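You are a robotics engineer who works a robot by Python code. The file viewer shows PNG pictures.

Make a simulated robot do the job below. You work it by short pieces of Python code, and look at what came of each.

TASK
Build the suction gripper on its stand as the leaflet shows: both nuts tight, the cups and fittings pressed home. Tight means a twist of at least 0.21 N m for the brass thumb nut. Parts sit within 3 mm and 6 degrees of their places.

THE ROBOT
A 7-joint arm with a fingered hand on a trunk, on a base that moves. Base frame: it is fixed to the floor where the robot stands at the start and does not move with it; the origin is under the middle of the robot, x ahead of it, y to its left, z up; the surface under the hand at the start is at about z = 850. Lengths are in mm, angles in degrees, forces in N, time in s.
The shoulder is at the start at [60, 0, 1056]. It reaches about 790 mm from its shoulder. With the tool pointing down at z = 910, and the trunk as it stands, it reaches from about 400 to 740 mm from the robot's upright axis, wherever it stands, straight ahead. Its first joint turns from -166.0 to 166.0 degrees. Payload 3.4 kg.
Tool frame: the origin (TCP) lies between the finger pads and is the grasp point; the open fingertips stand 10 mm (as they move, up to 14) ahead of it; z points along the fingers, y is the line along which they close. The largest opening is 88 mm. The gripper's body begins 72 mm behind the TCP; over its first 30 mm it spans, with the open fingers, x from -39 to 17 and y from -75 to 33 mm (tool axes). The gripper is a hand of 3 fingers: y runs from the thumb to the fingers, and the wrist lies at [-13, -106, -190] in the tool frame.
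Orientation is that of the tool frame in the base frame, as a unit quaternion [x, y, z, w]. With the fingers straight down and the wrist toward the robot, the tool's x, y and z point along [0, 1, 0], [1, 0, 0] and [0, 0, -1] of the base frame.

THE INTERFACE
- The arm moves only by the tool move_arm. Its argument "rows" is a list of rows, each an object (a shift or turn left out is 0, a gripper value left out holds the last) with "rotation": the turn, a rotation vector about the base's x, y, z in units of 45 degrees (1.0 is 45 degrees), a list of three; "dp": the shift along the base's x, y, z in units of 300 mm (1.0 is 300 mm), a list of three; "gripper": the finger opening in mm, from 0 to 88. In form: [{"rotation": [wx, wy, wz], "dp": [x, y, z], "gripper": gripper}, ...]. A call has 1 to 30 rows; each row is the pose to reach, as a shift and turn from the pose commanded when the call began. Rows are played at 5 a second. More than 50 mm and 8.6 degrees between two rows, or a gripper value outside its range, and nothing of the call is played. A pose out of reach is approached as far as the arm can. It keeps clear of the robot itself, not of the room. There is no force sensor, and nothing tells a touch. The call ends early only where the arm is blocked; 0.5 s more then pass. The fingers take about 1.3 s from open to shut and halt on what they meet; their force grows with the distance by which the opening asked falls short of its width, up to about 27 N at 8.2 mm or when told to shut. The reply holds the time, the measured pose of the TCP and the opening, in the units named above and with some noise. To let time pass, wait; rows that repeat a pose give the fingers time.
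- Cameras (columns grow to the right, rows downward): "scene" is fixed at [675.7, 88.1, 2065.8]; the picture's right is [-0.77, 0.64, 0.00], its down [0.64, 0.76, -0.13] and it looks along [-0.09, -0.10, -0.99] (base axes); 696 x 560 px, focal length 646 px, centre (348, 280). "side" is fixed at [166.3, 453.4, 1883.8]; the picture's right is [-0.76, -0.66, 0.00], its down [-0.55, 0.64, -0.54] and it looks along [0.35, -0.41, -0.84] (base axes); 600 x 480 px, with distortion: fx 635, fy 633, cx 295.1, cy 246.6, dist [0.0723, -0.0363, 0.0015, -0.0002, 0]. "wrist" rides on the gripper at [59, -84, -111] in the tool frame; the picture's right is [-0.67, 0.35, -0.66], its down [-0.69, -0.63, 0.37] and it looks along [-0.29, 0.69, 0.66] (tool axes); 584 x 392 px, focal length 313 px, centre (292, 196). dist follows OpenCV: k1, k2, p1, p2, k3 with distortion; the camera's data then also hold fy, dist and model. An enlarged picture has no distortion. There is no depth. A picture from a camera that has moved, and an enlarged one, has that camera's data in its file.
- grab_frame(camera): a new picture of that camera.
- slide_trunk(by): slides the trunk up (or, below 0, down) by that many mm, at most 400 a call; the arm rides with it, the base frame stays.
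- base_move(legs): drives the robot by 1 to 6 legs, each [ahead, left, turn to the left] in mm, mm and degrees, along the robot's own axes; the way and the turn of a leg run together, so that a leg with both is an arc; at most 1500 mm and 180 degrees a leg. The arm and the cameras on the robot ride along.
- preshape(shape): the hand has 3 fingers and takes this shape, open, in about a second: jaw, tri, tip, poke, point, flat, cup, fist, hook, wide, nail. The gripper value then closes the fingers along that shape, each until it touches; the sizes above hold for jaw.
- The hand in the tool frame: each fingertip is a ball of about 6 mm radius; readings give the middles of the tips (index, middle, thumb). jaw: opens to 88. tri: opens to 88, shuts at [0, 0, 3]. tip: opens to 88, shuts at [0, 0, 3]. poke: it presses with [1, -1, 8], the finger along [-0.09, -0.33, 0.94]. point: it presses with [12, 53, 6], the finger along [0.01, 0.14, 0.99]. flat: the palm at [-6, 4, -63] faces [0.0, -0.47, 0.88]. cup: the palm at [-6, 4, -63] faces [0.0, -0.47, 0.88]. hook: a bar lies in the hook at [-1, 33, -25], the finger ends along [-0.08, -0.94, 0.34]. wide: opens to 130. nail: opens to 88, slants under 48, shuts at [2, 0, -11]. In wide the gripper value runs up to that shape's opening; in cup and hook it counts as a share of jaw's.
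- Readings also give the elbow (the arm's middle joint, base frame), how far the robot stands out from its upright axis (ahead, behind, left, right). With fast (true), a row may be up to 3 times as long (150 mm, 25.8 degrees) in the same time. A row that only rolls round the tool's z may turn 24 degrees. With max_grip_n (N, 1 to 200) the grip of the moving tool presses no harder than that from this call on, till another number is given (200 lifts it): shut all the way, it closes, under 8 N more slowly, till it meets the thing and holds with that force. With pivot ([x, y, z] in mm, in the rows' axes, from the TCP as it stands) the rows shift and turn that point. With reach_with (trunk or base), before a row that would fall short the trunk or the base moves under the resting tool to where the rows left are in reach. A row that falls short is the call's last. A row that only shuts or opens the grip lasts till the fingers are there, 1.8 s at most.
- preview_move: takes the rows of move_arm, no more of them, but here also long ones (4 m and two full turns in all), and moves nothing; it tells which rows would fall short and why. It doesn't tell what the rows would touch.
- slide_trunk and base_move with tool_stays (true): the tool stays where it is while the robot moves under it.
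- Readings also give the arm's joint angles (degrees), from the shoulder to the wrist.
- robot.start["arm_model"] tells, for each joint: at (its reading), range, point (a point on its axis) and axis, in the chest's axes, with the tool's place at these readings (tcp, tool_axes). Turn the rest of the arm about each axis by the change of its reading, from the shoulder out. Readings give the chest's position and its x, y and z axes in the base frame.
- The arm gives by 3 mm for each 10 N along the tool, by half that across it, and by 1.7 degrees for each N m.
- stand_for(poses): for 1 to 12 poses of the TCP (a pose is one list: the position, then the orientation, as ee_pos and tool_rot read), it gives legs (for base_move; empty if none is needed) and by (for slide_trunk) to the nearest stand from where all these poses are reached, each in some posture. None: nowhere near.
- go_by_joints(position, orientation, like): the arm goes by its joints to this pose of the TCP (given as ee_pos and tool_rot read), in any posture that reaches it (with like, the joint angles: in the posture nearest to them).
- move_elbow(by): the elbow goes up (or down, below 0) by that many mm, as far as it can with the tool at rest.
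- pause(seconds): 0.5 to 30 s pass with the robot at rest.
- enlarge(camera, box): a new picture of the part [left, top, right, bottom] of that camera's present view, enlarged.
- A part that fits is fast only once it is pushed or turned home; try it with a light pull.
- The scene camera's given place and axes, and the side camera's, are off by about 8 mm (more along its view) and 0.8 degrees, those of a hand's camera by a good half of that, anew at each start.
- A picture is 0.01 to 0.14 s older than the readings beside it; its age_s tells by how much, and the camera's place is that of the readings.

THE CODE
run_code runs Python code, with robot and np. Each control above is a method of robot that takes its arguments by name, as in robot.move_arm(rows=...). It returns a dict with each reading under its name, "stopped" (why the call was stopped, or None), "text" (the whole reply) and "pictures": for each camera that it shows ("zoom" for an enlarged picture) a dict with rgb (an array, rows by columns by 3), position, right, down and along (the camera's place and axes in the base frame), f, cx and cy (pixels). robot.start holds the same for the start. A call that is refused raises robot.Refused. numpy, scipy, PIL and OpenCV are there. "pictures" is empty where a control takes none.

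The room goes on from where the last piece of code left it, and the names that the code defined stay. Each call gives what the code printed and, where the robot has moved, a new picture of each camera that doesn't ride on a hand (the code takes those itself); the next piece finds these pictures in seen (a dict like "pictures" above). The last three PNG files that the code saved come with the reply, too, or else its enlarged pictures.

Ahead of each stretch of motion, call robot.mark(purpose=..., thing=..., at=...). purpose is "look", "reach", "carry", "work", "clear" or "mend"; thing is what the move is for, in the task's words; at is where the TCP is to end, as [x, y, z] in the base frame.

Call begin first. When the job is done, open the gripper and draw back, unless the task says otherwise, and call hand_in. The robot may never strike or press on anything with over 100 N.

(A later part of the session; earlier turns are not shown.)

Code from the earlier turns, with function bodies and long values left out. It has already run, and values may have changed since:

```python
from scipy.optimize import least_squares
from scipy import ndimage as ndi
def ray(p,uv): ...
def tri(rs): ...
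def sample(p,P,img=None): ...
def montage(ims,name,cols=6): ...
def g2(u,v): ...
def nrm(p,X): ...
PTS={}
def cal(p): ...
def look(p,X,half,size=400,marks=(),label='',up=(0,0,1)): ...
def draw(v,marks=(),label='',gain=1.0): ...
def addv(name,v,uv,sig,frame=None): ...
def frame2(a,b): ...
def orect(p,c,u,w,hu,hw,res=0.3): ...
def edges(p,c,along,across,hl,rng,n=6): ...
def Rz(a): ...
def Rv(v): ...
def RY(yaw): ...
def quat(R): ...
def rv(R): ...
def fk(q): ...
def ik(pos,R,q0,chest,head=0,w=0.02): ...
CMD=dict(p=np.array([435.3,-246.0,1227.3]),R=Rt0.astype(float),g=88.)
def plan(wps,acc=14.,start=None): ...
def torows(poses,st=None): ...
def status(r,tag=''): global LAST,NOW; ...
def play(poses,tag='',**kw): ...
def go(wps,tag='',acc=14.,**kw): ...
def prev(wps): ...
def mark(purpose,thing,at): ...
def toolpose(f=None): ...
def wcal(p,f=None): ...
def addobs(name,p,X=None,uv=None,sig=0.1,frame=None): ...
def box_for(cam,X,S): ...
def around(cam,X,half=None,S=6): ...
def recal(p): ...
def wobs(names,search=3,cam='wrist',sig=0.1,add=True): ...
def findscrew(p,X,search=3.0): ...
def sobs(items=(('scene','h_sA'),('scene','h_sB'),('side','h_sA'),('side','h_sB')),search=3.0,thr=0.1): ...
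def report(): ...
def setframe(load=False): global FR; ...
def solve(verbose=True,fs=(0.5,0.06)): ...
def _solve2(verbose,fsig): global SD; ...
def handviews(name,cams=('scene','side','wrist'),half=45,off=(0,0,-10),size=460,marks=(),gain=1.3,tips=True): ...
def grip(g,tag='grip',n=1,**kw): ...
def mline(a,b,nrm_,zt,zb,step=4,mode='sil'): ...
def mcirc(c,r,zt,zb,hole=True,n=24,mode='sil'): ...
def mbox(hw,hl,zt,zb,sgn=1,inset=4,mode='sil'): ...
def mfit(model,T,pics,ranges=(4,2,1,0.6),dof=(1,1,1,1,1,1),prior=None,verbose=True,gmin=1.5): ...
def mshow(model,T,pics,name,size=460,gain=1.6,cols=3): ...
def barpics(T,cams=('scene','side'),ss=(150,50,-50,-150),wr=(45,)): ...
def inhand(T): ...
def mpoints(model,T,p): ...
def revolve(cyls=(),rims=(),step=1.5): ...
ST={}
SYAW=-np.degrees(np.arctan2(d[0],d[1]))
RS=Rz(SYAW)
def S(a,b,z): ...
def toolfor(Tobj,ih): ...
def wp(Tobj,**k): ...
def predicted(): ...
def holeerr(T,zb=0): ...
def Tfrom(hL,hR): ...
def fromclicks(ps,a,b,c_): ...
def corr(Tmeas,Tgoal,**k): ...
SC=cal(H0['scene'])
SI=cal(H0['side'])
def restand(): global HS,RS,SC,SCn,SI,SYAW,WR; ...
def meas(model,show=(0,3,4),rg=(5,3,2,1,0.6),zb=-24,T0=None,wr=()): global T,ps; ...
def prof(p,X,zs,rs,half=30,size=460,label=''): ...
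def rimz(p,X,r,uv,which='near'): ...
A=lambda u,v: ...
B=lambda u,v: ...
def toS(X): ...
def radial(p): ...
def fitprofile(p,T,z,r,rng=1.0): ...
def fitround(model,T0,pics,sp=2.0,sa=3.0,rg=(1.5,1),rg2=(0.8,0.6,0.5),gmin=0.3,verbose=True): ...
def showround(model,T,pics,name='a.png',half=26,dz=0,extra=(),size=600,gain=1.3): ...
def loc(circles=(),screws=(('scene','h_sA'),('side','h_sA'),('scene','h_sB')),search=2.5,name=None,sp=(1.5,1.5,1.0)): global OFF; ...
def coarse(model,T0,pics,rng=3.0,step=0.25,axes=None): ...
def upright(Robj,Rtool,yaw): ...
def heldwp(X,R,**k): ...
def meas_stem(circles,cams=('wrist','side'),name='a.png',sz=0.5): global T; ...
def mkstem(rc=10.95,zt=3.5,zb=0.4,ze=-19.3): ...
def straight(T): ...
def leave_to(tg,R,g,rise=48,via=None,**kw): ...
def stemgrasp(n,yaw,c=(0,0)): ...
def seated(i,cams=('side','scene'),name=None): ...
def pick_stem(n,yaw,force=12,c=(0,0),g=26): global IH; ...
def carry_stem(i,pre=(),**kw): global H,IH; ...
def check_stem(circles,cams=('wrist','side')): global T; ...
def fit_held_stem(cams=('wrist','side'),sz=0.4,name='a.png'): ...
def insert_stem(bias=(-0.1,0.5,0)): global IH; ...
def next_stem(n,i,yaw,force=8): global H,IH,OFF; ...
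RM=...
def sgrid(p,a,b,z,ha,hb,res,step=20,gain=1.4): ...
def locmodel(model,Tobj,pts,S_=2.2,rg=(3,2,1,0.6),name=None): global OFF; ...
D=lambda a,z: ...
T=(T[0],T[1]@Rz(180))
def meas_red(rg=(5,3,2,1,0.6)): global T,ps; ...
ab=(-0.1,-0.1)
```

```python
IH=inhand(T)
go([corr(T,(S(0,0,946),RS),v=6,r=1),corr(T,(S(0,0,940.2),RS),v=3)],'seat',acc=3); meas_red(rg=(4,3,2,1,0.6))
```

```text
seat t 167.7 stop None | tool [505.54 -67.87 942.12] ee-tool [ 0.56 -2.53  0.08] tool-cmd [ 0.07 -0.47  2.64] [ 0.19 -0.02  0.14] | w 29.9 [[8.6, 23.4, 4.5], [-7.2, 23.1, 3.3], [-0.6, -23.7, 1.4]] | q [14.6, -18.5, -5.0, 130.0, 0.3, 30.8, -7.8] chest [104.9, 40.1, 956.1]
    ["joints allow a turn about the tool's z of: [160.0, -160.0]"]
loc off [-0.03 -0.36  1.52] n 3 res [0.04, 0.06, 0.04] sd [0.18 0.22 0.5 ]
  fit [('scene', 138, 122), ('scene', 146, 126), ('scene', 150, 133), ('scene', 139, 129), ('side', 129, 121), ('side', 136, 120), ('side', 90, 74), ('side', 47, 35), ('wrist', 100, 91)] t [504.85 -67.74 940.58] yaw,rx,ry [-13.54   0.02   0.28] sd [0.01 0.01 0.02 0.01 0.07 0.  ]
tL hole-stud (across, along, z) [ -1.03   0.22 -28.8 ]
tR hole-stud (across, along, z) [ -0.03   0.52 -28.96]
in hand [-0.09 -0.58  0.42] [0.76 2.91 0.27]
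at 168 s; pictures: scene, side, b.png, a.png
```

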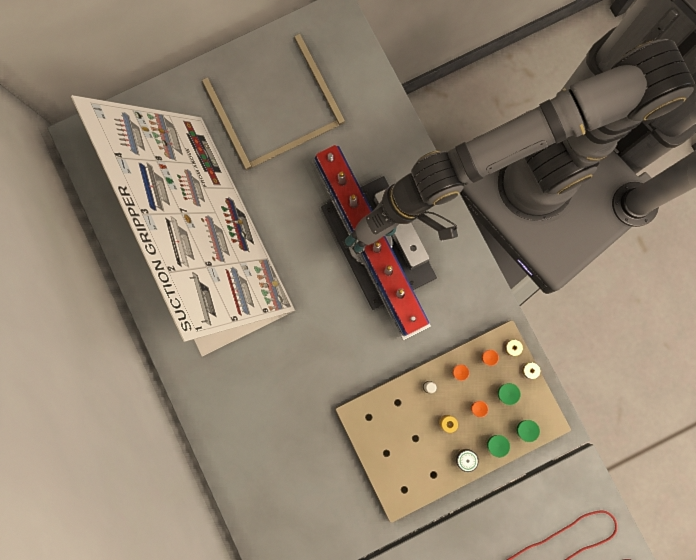

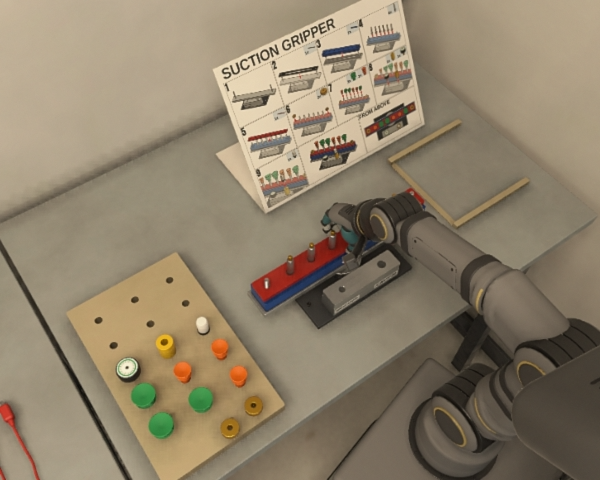

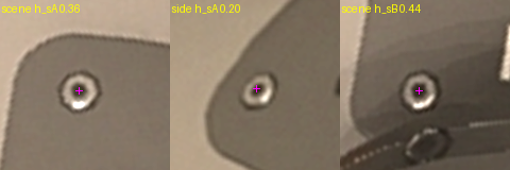

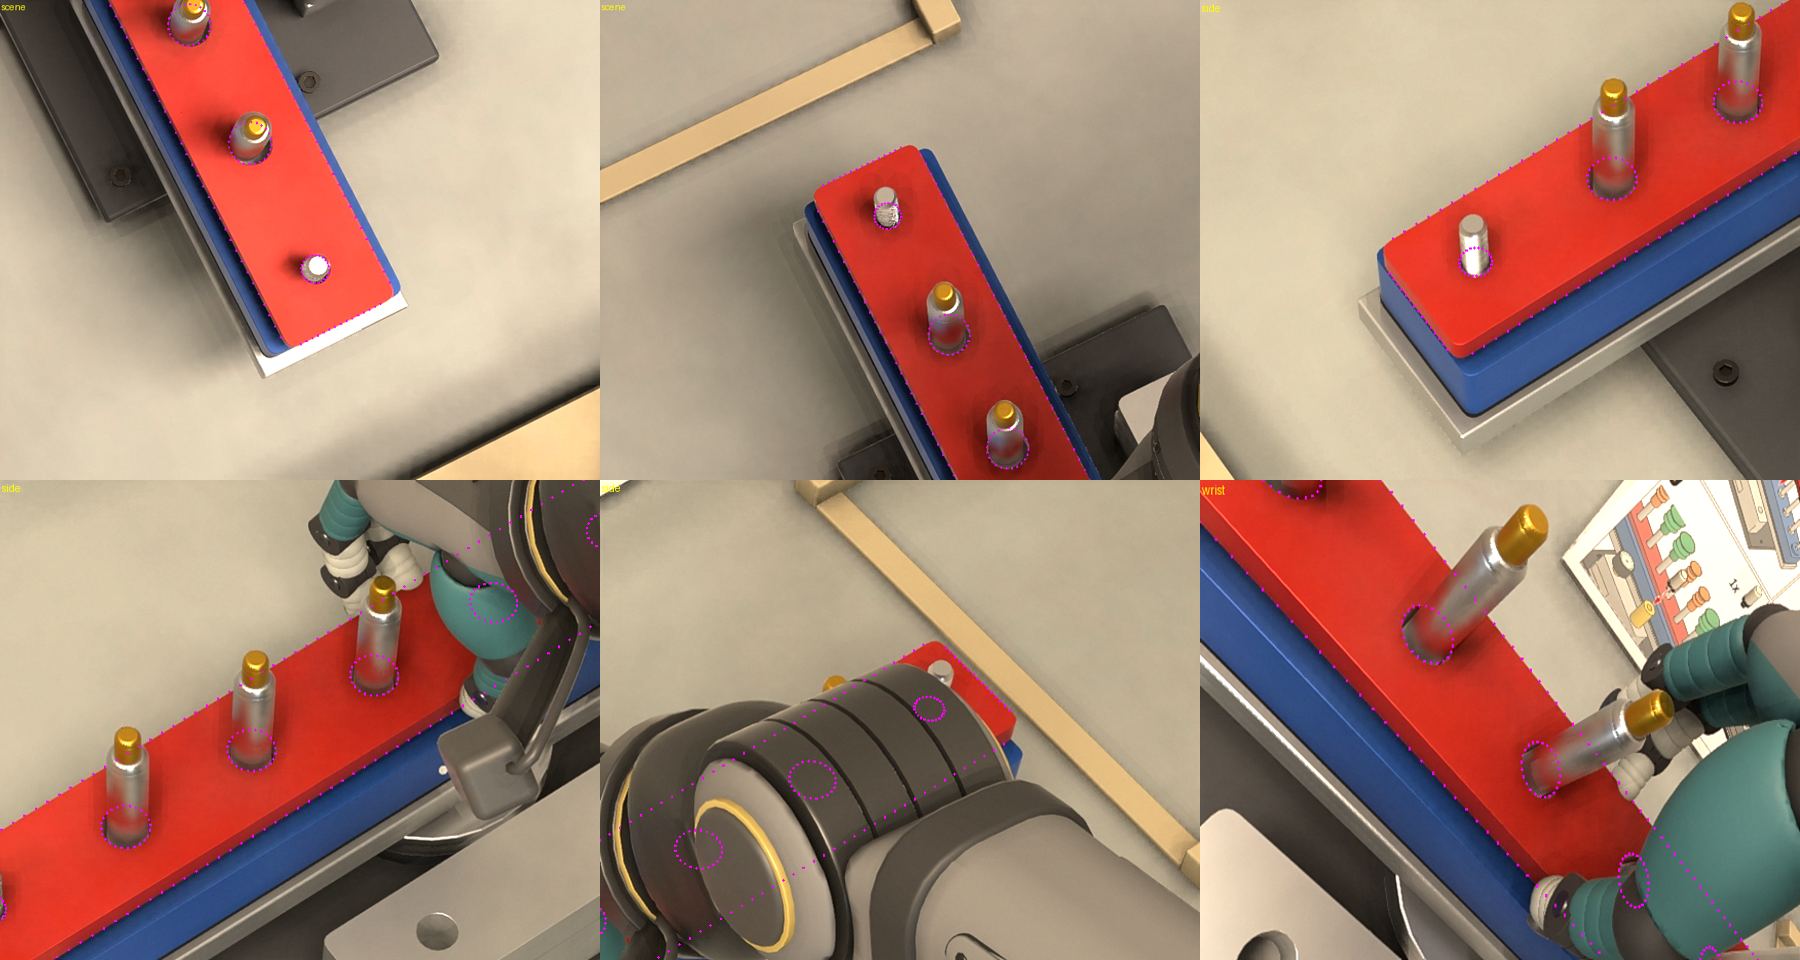

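```python
TRD=T
def polyfit(p,X,n=12,r0=14.5,arc=None):
    th=np.radians(np.arange(0,360,2.0)); U=np.stack([np.cos(th),np.sin(th),0*th],-1); rs=np.arange(r0-2.5,r0+2.5,0.05)
    Sm=sample(p,X+U[:,None,:]*rs[None,:,None]); g=np.linalg.norm(ndi.gaussian_filter1d(Sm,2.5,axis=1,order=1),axis=-1); k=g.argmax(1); Q=X[:2]+U[:,:2]*rs[k][:,None]
    def f(q):
        d=Q-q[:2]; a=np.arctan2(d[:,1],d[:,0])-q[3]; a=(a+np.pi/n)%(2*np.pi/n)-np.pi/n; return np.linalg.norm(d,axis=1)*np.cos(a)-q[2]
    s=min([least_squares(f,[X[0],X[1],r0,a],loss='cauchy',f_scale=0.1) for a in np.radians([0,8,15,23])],key=lambda s:s.cost)
    return s.x[:2],s.x[2],np.degrees(s.x[3])%(360/n),s.cost
for n in ('n1','n2'):
    print(n,PTS[n],polyfit(SC,PTS[n]),polyfit(SI,PTS[n]))
def nutmodel(h=16,rf=14.5,ph=0):
    m=[]
    for k in range(12):
        a=np.radians(ph+30*k); nn=np.array([np.cos(a),np.sin(a)]); tt=np.array([-nn[1],nn[0]])
        m+=mline(nn*rf-tt*2.8,nn*rf+tt*2.8,nn,0,-h,1.4)
    return m
ims=[]
for n in ('n1','n2'):
    v=look(SI,PTS[n]-[0,0,8],24,600); ims.append(draw(v,[('circ',PTS[n],14.8),('circ',PTS[n]-[0,0,14],14.8,(0,255,255)),('circ',PTS[n]-[0,0,16.3],14.8,(255,255,0))],n,1.6))
v=look(SC,PTS['n1']-[0,0,8],24,600,up=(1,0,0)); ims.append(draw(v,[],'',1.0))
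montage(ims,'a.png')
```

```text
n1 [431.41 243.45 890.43] (array([431.49, 243.47]), np.float64(13.922294193885865), np.float64(28.438635819358943), np.float64(0.19632944709955552)) (array([431.79, 243.67]), np.float64(14.04151502573139), np.float64(28.133154421569472), np.float64(1.4465429587292449))
n2 [434.92 293.63 890.43] (array([434.97, 293.66]), np.float64(13.926239996695383), np.float64(1.6395803227085688), np.float64(0.15665008708590378)) (array([435.25, 293.88]), np.float64(14.05468434384078), np.float64(1.5597538003521114), np.float64(1.2405393358986128))
at 168 s; pictures: a.png
```

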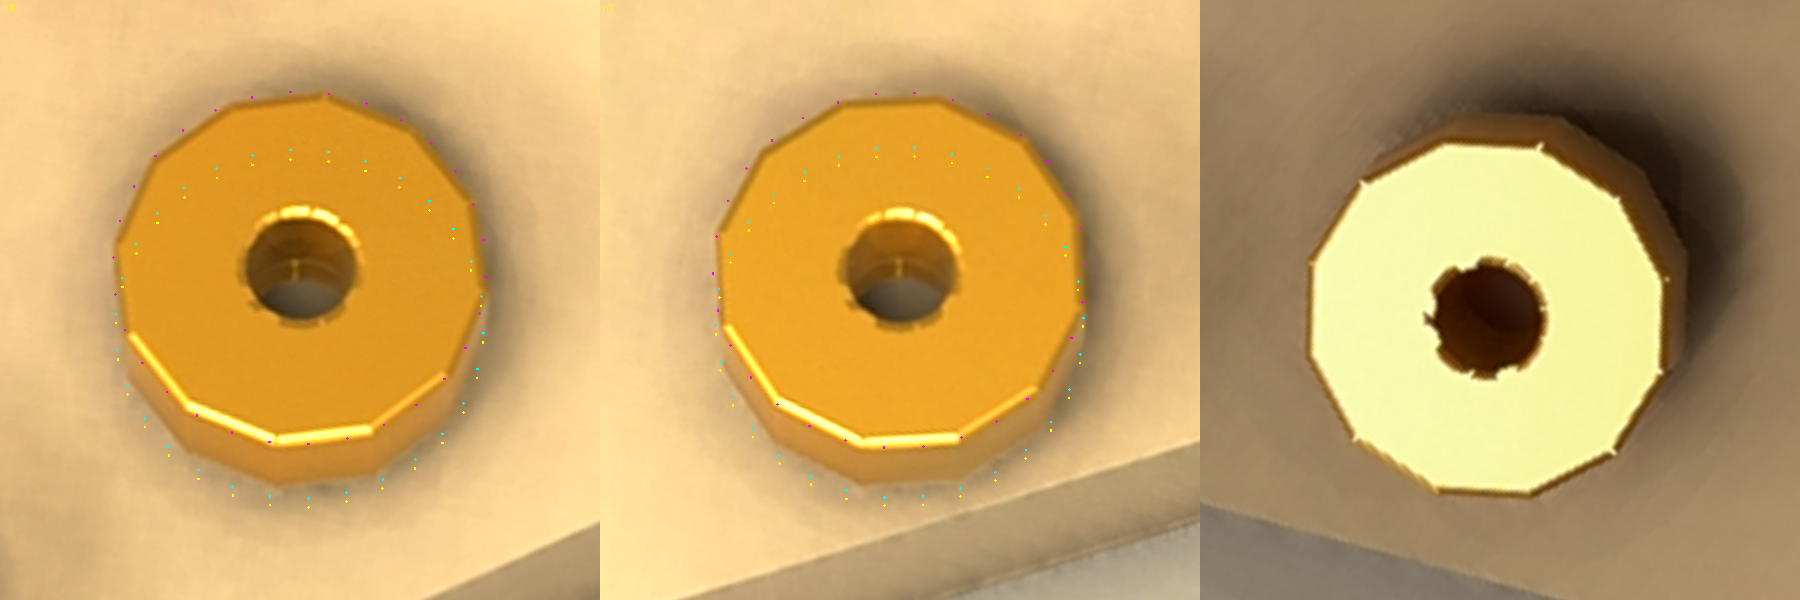

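```python
mark('clear','red bar',CMD['p']+[0,0,65]); grip(54,'open',max_grip_n=200)
NUT={'n1':(np.array([431.55,243.5,890.3]),28.3),'n2':(np.array([435.05,293.7,890.3]),31.6)}
def nutgrasp(n):
    X,yaw=NUT[n]; R=RY(yaw); return X+[0,0,-4.7+2.9]-R@np.array([0,-0.8,0]),R
OFF=np.array([-0.3,0,1.0]); tg,R=nutgrasp('n1'); tg=tg-OFF; p0=CMD['p'].copy()
wps=[dict(p=p0+[0,0,70],v=24,r=16),dict(p=S(-75,150,1005),R=RY(12),g=46,r=50),dict(p=tg+[0,-8,62],R=R,g=42,r=30),dict(p=tg+[0,0,20],v=28,r=8),dict(p=tg,v=12)]
ps_=plan(wps); txt=robot.preview_move(rows=torows(ps_))['text'].split('\n')[0]; print(len(ps_),txt)
if 'every row' in txt:
    mark('reach','brass thumb nut',tg); go(wps,'to nut')
    loc(['O1'],name='b.png',search=3); hv=handviews('a.png',half=40,off=(0,0,0),marks=[('circ',NUT['n1'][0],14.4,(0,255,255))])
    print('nut top in tool',toolpose()[1].T@(NUT['n1'][0]-toolpose()[0]))
```

```text
open t 168.8 stop None | tool [505.19 -68.71 940.37] ee-tool [ 0.81 -0.89  0.03] tool-cmd [-0.28 -1.3   0.89] [0.1  0.13 0.16] | w 53.3 [[6.8, 33.0, 3.7], [-7.0, 32.3, 4.6], [0.3, -33.6, 2.2]] | q [14.5, -18.3, -5.0, 130.1, 0.4, 30.7, -7.9] chest [104.7, 40.2, 956.1]
    ["joints allow a turn about the tool's z of: [160.0, -160.0]"]
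17 every row is in reach
to nut t 172.7 stop None | tool [434.45 242.12 888.22] ee-tool [-1.95  0.08 -0.12] tool-cmd [ 1.9  -1.76  0.72] [0.   0.1  0.08] | w 42.2 [[6.8, 26.8, 3.7], [-7.9, 27.6, 2.6], [-0.2, -27.1, 3.1]] | q [-7.2, -21.6, 26.8, 140.7, 14.1, 22.3, -4.1] chest [104.8, 40.2, 954.4]
    ["joints allow a turn about the tool's z of: [20.0, -180.0]"]
loc off [-0.11 -0.44  1.02] n 2 res [0.03, 0.04] sd [0.22 0.21 0.57]
nut top in tool [ 0.48 -0.76 -1.78]
at 173 s; pictures: scene, side, b.png, a.png
```

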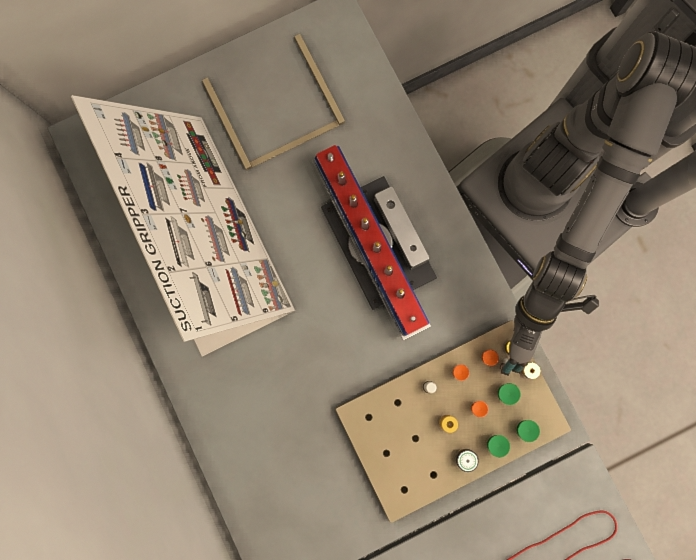

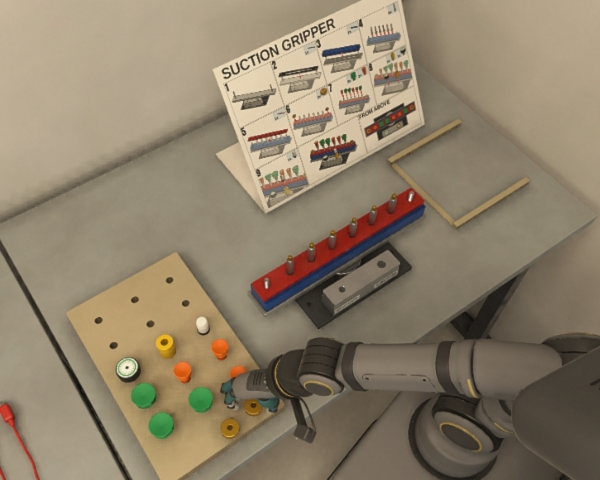

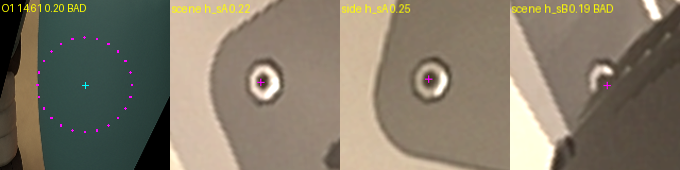

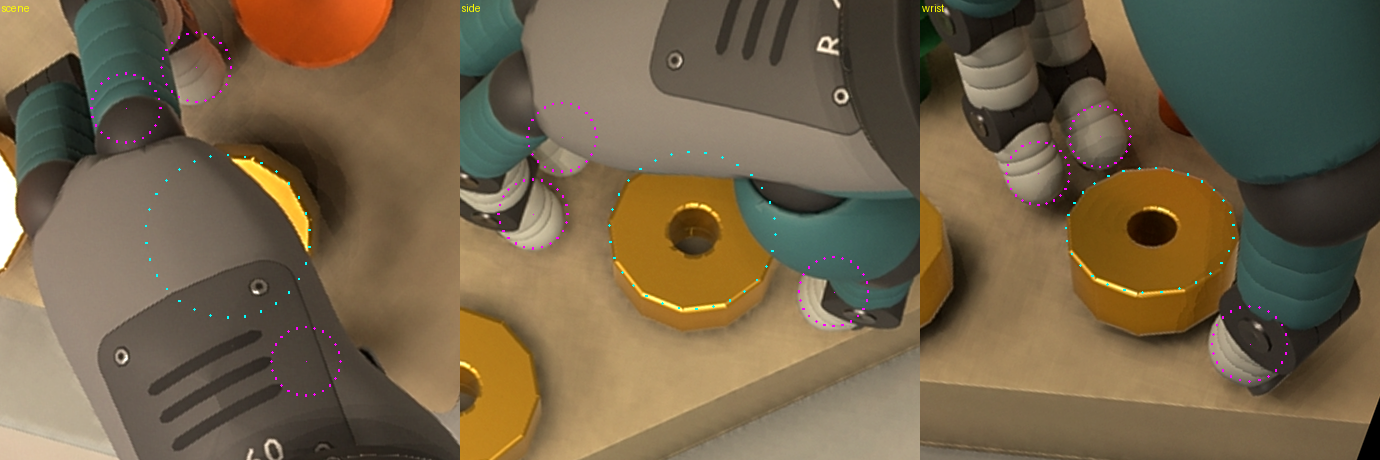

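```python
ps=barpics(TRD,wr=()); TRD=mfit(RM,TRD,ps,ranges=(1.5,1,0.6)); holeerr(TRD,-8)
IH=inhand((NUT['n1'][0],Rz(28.3)))
grip(0,max_grip_n=14)
mark('carry','brass thumb nut',ST['tR']+[0,0,10])
p0=CMD['p'].copy(); go([dict(p=p0+[0,0,12],v=8,r=4),dict(p=p0+[0,0,40],v=18)],'lift',acc=7)
loc([],name='b.png')
def nutmodel(h=12,rf=14.4):
    m=[]
    for k in range(12):
        a=np.radians(30*k); nn=np.array([np.cos(a),np.sin(a)]); tt=np.array([-nn[1],nn[0]])
        m+=mline(nn*rf-tt*2.8,nn*rf+tt*2.8,nn,-0.4,-h+0.4,1.4)
    return m+mcirc([0,0],4.35,-0.5,-0.5,mode='top')
NM=nutmodel()
T0=predicted(); pics=[around(c,T0[0],half=26) for c in ('wrist','side')]
T0=coarse(NM,T0,pics,rng=2.5); T=mfit(NM,T0,pics,ranges=(1,0.8,0.5),prior=lambda t,R:np.r_[(t-T0[0])/[2,2,1],rv(R@T0[1].T)/3])
showround(NM,T,pics,'a.png',half=24,dz=-4); print(inhand(T)[0],inhand(T)[1][:,2])
hv=handviews('c.png',half=62,off=(0,0,-35),size=600,gain=1.5)
```

```text
fit [('scene', 136, 123), ('scene', 168, 155), ('scene', 173, 165), ('scene', 139, 127), ('side', 128, 120), ('side', 171, 163), ('side', 200, 182), ('side', 135, 123)] t [504.87 -67.71 940.73] yaw,rx,ry [-13.54   0.02   0.47] sd [0.01 0.01 0.02 0.01 0.07 0.  ]
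tL hole-stud (across, along, z) [ -1.05   0.25 -28.65]
tR hole-stud (across, along, z) [ -0.04   0.55 -28.82]
grip t 174.2 stop None | tool [434.56 242.14 887.92] ee-tool [-1.96  0.06 -0.22] tool-cmd [ 2.   -1.74  0.42] [0.02 0.1  0.07] | w 22.7 [[8.6, 14.6, 3.2], [-6.8, 15.4, 3.5], [-0.7, -18.8, 2.1]] | q [-7.2, -21.5, 26.8, 140.7, 14.1, 22.2, -4.1] chest [104.8, 40.2, 954.4]
    ["joints allow a turn about the tool's z of: [20.0, -180.0]"]
lift t 175.6 stop None | tool [431.79 242.31 928.25] ee-tool [ 0.21 -0.91 -0.65] tool-cmd [-0.77 -1.57  0.75] [ 0.08  0.07 -0.01] | w 20.4 [[6.9, 13.8, 4.0], [-8.3, 15.0, 3.7], [0.6, -19.1, 2.8]] | q [-7.8, -25.7, 24.6, 136.0, 14.2, 31.1, -4.3] chest [104.8, 40.2, 954.4]
    ["joints allow a turn about the tool's z of: [20.0, -180.0]"]
loc off [-1.47  0.11  0.47] n 2 res [0.05, 0.11] sd [0.22 0.22 0.56]
  fit [('wrist', 62, 58), ('side', 56, 50)] t [430.31 243.21 930.68] yaw,rx,ry [30.4  -2.62  1.57] sd [0.04 0.04 0.07 0.33 0.29 0.61]
[-0.32 -1.06 -2.71] [ 0.05  0.03 -1.  ]
at 176 s; pictures: scene, side, b.png, a.png, c.png
```

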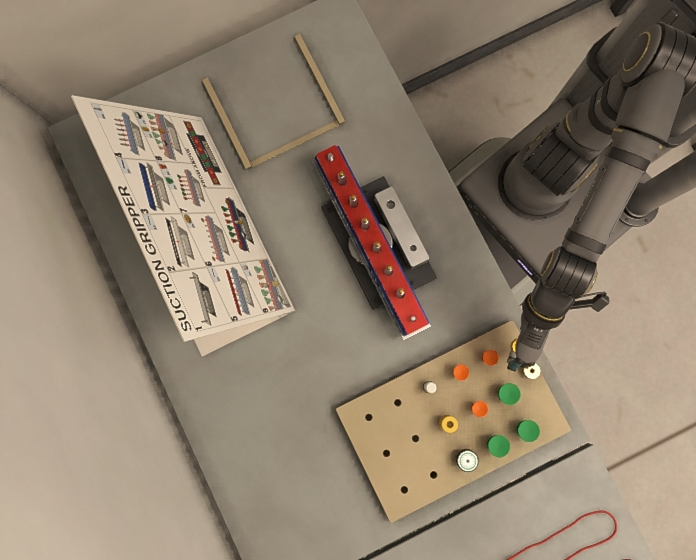

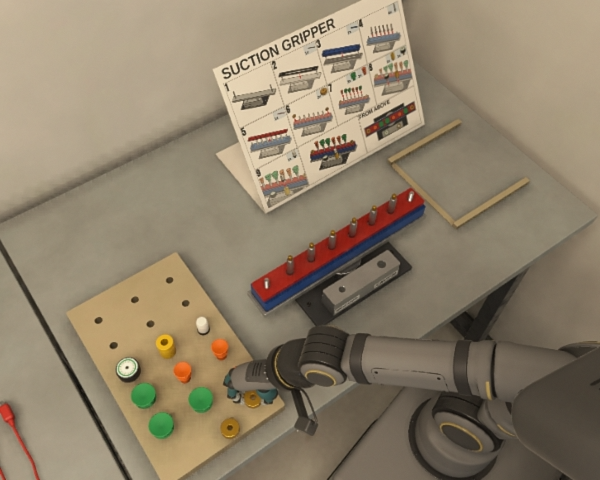

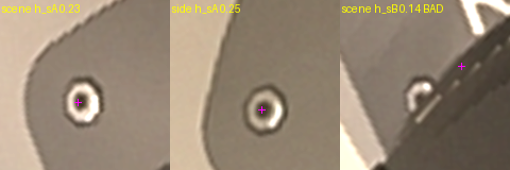

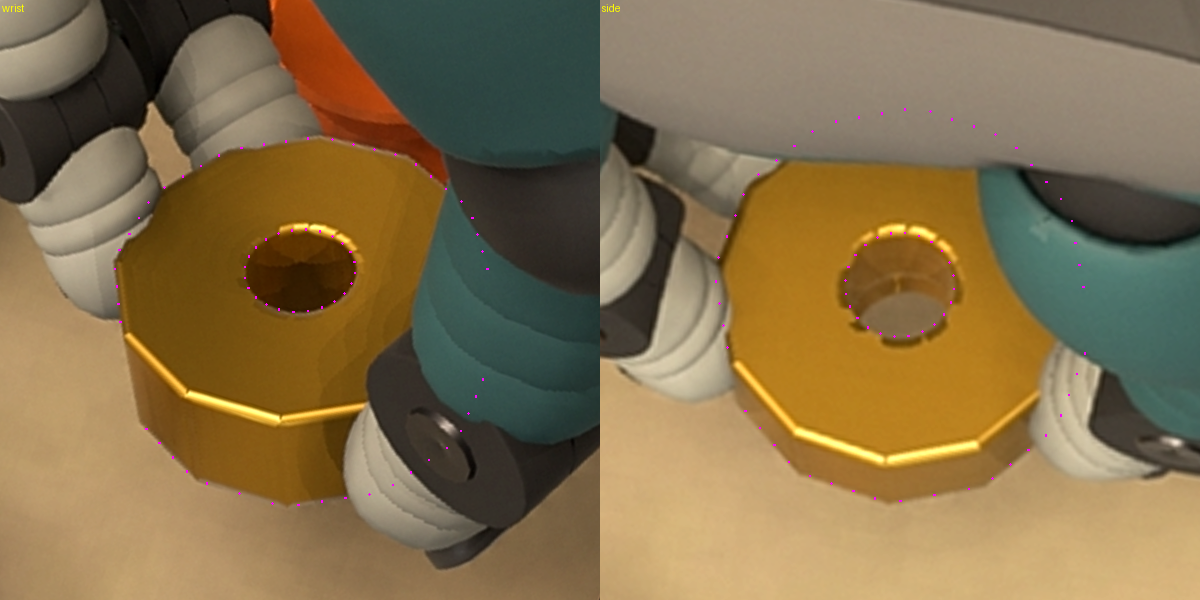

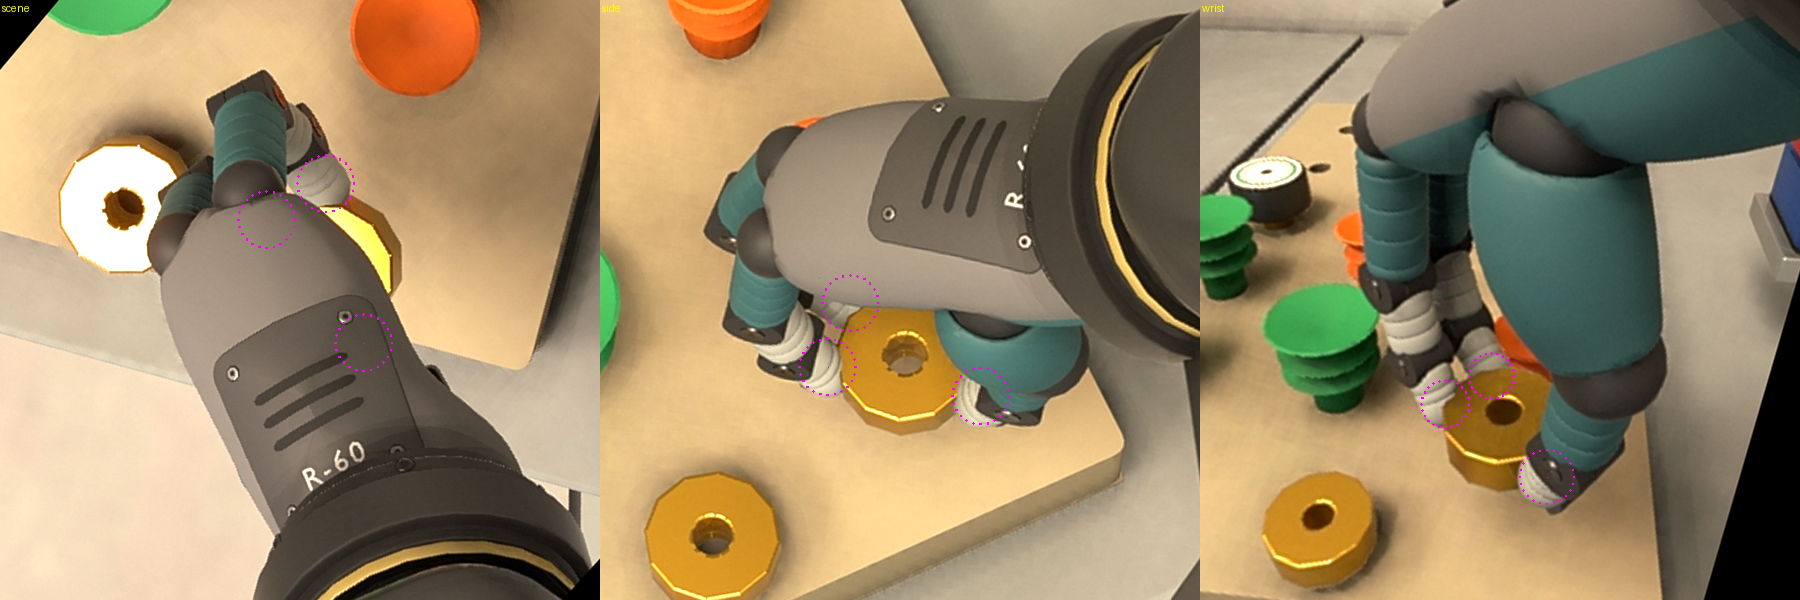

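```python
t,R=toolpose()
K_={'iPIP+':[('wrist',(182,291)),('side',(153,330))],'iDIP+':[('wrist',(204,365)),('side',(180,366))],'tIP+':[('wrist',(352,472)),('side',(405,416))],
'mPIPc+':[('scene',(208,100)),('side',(105,238))],'mPIPc-':[('scene',(265,72)),('side',(123,176))],'tMCP':[('wrist',(410,372)),('side',(452,360))],
'iMCP':[('side',(170,243)),('scene',(178,245))],'mMCP':[('scene',(247,190)),('side',(187,157))],'tCMC':[('wrist',(345,138)),('side',(397,312))]}
for k,v in K_.items():
    X,e=tri([ray(hv[c],uv) for c,uv in v]); print(k,R.T@(X-t),np.round(e,1))
```

```text
iPIP+ [ 14.9   26.59 -27.38] [0.5 0.5]
iDIP+ [13.84 21.54 -7.42] [0.4 0.4]
tIP+ [  7.57 -27.36 -13.22] [0.3 0.3]
mPIPc+ [ -0.46  44.69 -24.36] [0. 0.]
mPIPc- [-14.14  45.48 -27.23] [0.9 0.9]
tMCP [  2.97 -34.72 -43.43] [0.2 0.2]
iMCP [  9.66  24.53 -66.13] [0.3 0.3]
mMCP [ -8.4   28.39 -67.29] [0.1 0.1]
tCMC [ 10.95 -25.16 -81.75] [0.1 0.1]
at 176 s; pictures: none, as the robot has not moved
```

```python
IH=inhand(T); H=ST['tL'].copy(); Y0=SYAW+56
Rp=upright(T[1],toolpose()[1],Y0); OFF=np.array([-0.7,0,1.0])
mark('carry','brass thumb nut',H+[0,0,8])
wps=[heldwp([470,200,985],RY(35),r=40),heldwp(H+[-10,14,32],Rp,r=18),heldwp(H+[0,0,16],Rp,v=14)]
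prev(wps); go(wps,'over',acc=10)
def meas_nut(cams=('wrist','side'),rng=2.5,name='a.png',T0=None,dof=(1,1,1,1,1,1),sz=1):
    global T
    T0=T0 or predicted(); pics=[around(c,T0[0],half=26) for c in cams]
    T0=coarse(NM,T0,pics,rng=rng); T=mfit(NM,T0,pics,ranges=(1,0.8,0.5),dof=dof,prior=lambda t,R:np.r_[(t-T0[0])/[2,2,sz],rv(R@T0[1].T)/3])
    showround(NM,T,pics,name,half=26,dz=-6,extra=[('circ',H,3.1,(0,255,255))],size=500)
    print('in hand',inhand(T)[0],inhand(T)[1][:,2],'| bottom-stud',T[0]+T[1]@[0,0,-12]-H,'tilt',np.degrees(T[1][:2,2]))
loc([],name='b.png',search=3); meas_nut(cams=('wrist','side','scene'))
```

```text
9 rows; every row is in reach
over t 178.1 stop None | tool [544.25  87.33 976.11] ee-tool [ 2.05 -1.23 -0.51] tool-cmd [-0.23 -1.18  2.34] [ 0.11  0.08 -0.07] | w 18.8 [[6.9, 13.8, 4.0], [-6.7, 16.6, 3.2], [-1.0, -18.9, 3.1]] | q [-11.7, -5.8, -18.6, 112.1, 35.7, 53.9, -64.8] chest [105.1, 40.0, 954.4]
    ["joints allow a turn about the tool's z of: [170.0, -100.0]"]
loc off [0.23 0.67 1.45] n 3 res [0.05, 0.09, 0.06] sd [0.18 0.19 0.49]
  fit [('wrist', 62, 57), ('side', 70, 67), ('scene', 7, 5)] t [544.99  87.86 977.49] yaw,rx,ry [48.23  2.38  0.65] sd [0.03 0.04 0.05 0.25 0.28 0.55]
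in hand [-1.04 -0.61 -2.34] [ 0.01  0.04 -1.  ] | bottom-stud [1.27 0.68 4.06] tilt [ 2.21 -1.1 ]
at 178 s; pictures: scene, side, b.png, a.png
```

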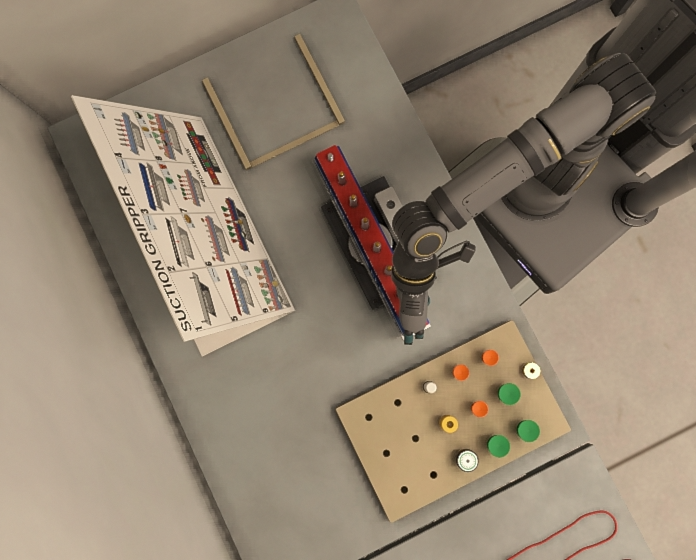

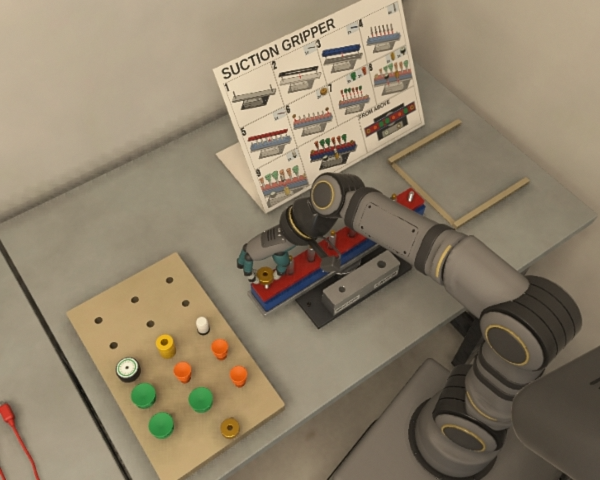

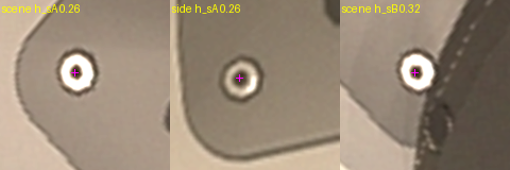

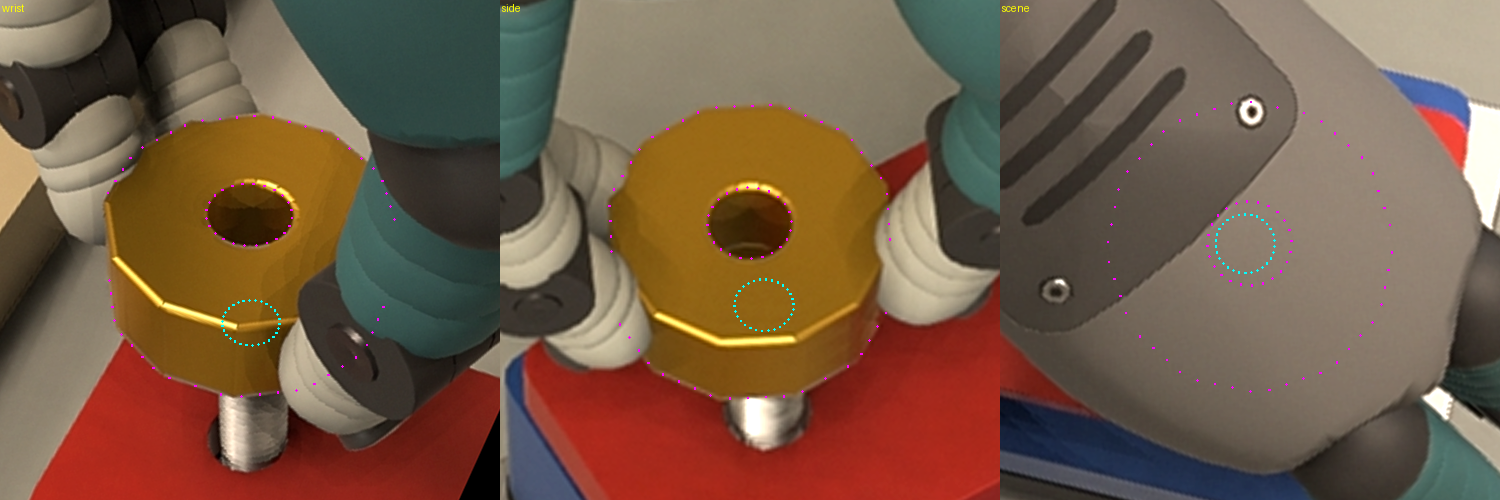

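```python
IH=inhand(T); Ru=straight(T)
go([corr(T,(H+[0,0,13.5],Ru),v=1.5,r=0.3),corr(T,(H+[0,0,7.5],Ru),v=2)],'set',acc=3)
loc([],search=3); meas_nut()
```

```text
set t 181.2 stop None | tool [542.25  86.48 965.72] ee-tool [1.55 0.52 0.28] tool-cmd [-0.64 -1.5   0.53] [-0.09 -0.07 -0.04] | w 19.0 [[6.9, 13.8, 4.0], [-8.3, 15.3, 3.1], [0.1, -19.1, 3.2]] | q [-12.0, -7.6, -18.2, 115.8, 35.7, 49.7, -67.1] chest [105.1, 39.9, 954.4]
    ["joints allow a turn about the tool's z of: [180.0, -110.0]"]
loc off [-0.2   0.01  0.66] n 3 res [0.17, 0.13, 1.74] sd [0.21 0.24 0.53]
  fit [('wrist', 62, 60), ('side', 71, 65)] t [542.71  86.71 968.25] yaw,rx,ry [48.78 -0.98 -0.29] sd [0.03 0.05 0.06 0.29 0.27 0.55]
in hand [-0.94 -0.75 -2.43] [ 0.02  0.03 -1.  ] | bottom-stud [-0.35 -0.79 -5.19] tilt [-0.93  0.43]
at 181 s; pictures: scene, side, a.png
```

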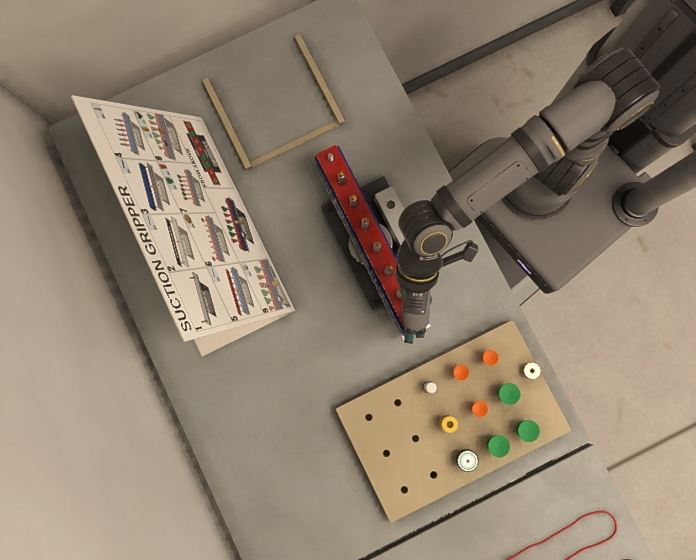

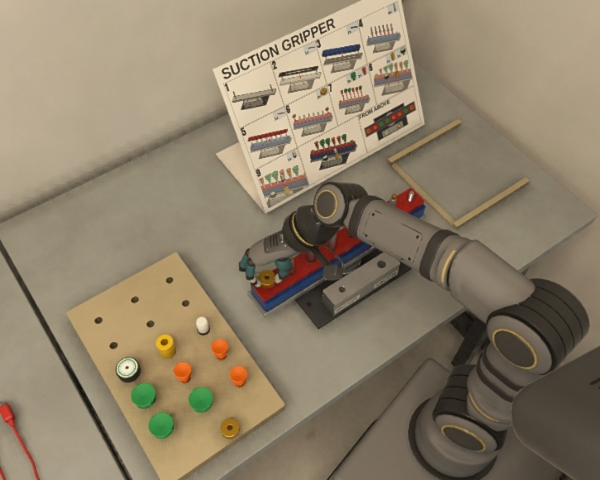

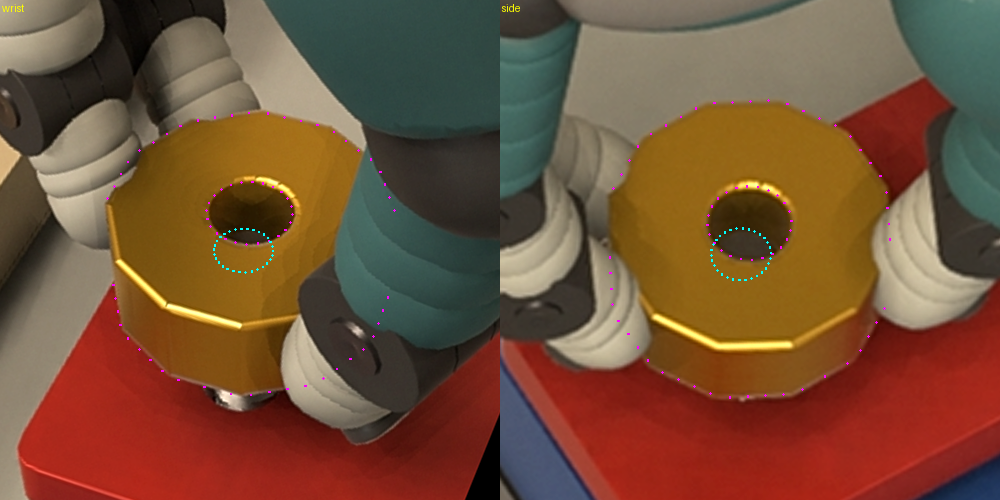

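```python
IH=inhand(T)
go([dict(p=CMD['p']+[0.4,0.6,-6],v=3)],'lower',acc=3)
loc([],search=3); meas_nut(sz=3)
```

```text
lower t 182.3 stop None | tool [542.37  86.1  960.95] ee-tool [ 0.43  0.8  -1.05] tool-cmd [-0.92 -2.48  1.75] [-0.01 -0.02 -0.12] | w 19.0 [[6.9, 13.8, 4.0], [-8.3, 15.3, 3.1], [-0.2, -19.2, 2.3]] | q [-12.1, -7.3, -18.3, 116.5, 36.3, 48.9, -67.9] chest [105.1, 40.0, 954.4]
    ["joints allow a turn about the tool's z of: [180.0, -110.0]"]
loc off [-0.62  0.16  0.76] n 3 res [0.04, 0.08, 0.04] sd [0.18 0.19 0.49]
  fit [('wrist', 62, 57), ('side', 70, 67)] t [543.03  87.31 962.43] yaw,rx,ry [48.47  0.74  0.73] sd [0.03 0.04 0.05 0.24 0.28 0.52]
in hand [-1.28 -0.59 -2.51] [-0.    0.05 -1.  ] | bottom-stud [ -0.44  -0.11 -11.  ] tilt [1.03 0.05]
at 182 s; pictures: scene, side, a.png
```

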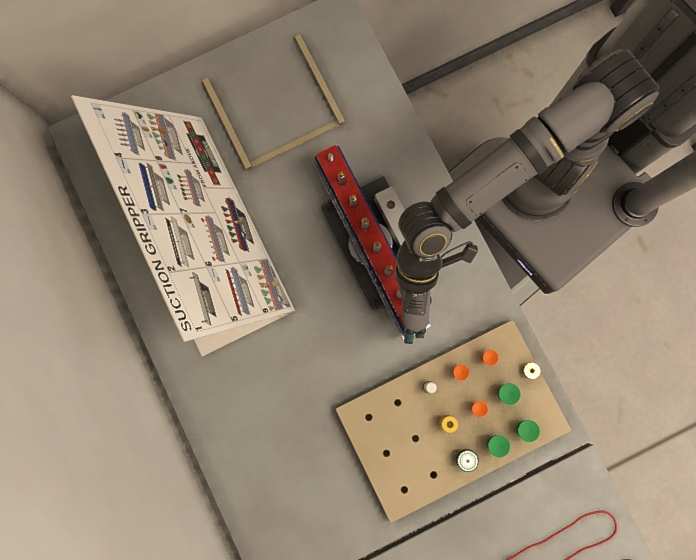

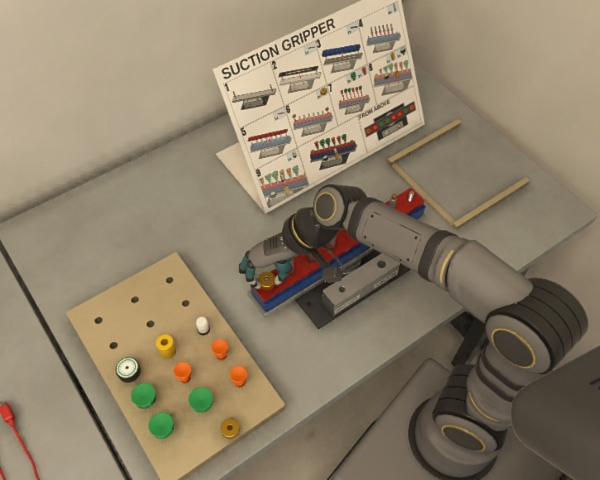

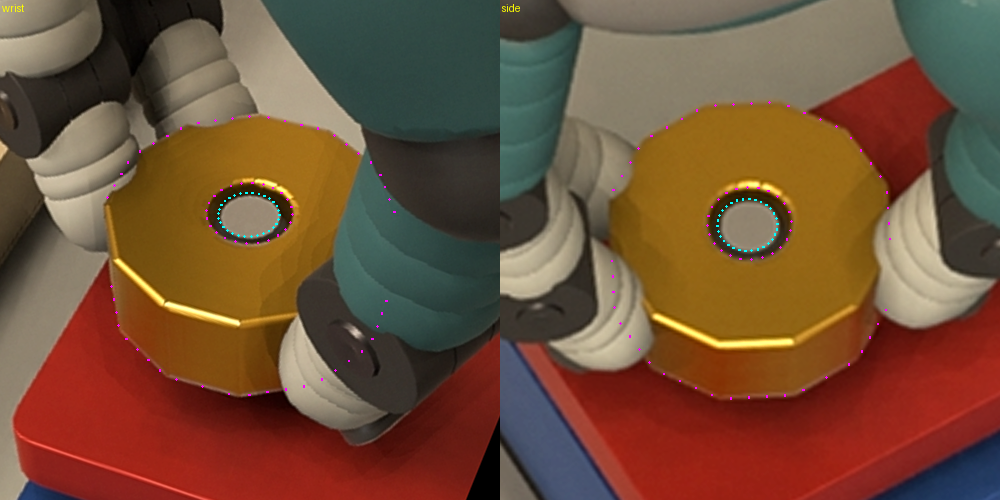

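```python
IH=inhand(T)
go([dict(p=CMD['p']+[0.2,0,-8],v=3)],'lower',acc=3)
loc([],search=3); meas_nut(sz=3); print(T[0][2]-12-TRD[0][2])
```

```text
lower t 183.3 stop None | tool [543.3   86.73 958.22] ee-tool [ 1.1   0.37 -0.52] tool-cmd [-0.19 -1.85  7.03] [-0.   -0.33 -0.26] | w 19.8 [[8.4, 12.7, 2.7], [-7.4, 15.2, 2.2], [0.8, -18.9, 3.1]] | q [-12.1, -7.1, -18.3, 117.0, 37.0, 48.1, -68.5] chest [104.5, 40.0, 954.6]
    ["joints allow a turn about the tool's z of: [190.0, -120.0]"]
loc off [-0.84  0.49  2.11] n 3 res [0.08, 2.61, 0.14] sd [0.24 0.21 0.94]
  fit [('wrist', 26, 14), ('side', 69, 67)] t [545.68  84.99 956.33] yaw,rx,ry [48.29  0.71  2.33] sd [0.03 0.07 0.1  0.43 0.39 0.77]
in hand [-5.04 -0.35 -3.07] [-0.    0.09 -1.  ] | bottom-stud [  1.99  -2.69 -17.09] tilt [2.08 1.27]
3.606082534852362
at 183 s; pictures: scene, side, a.png
```

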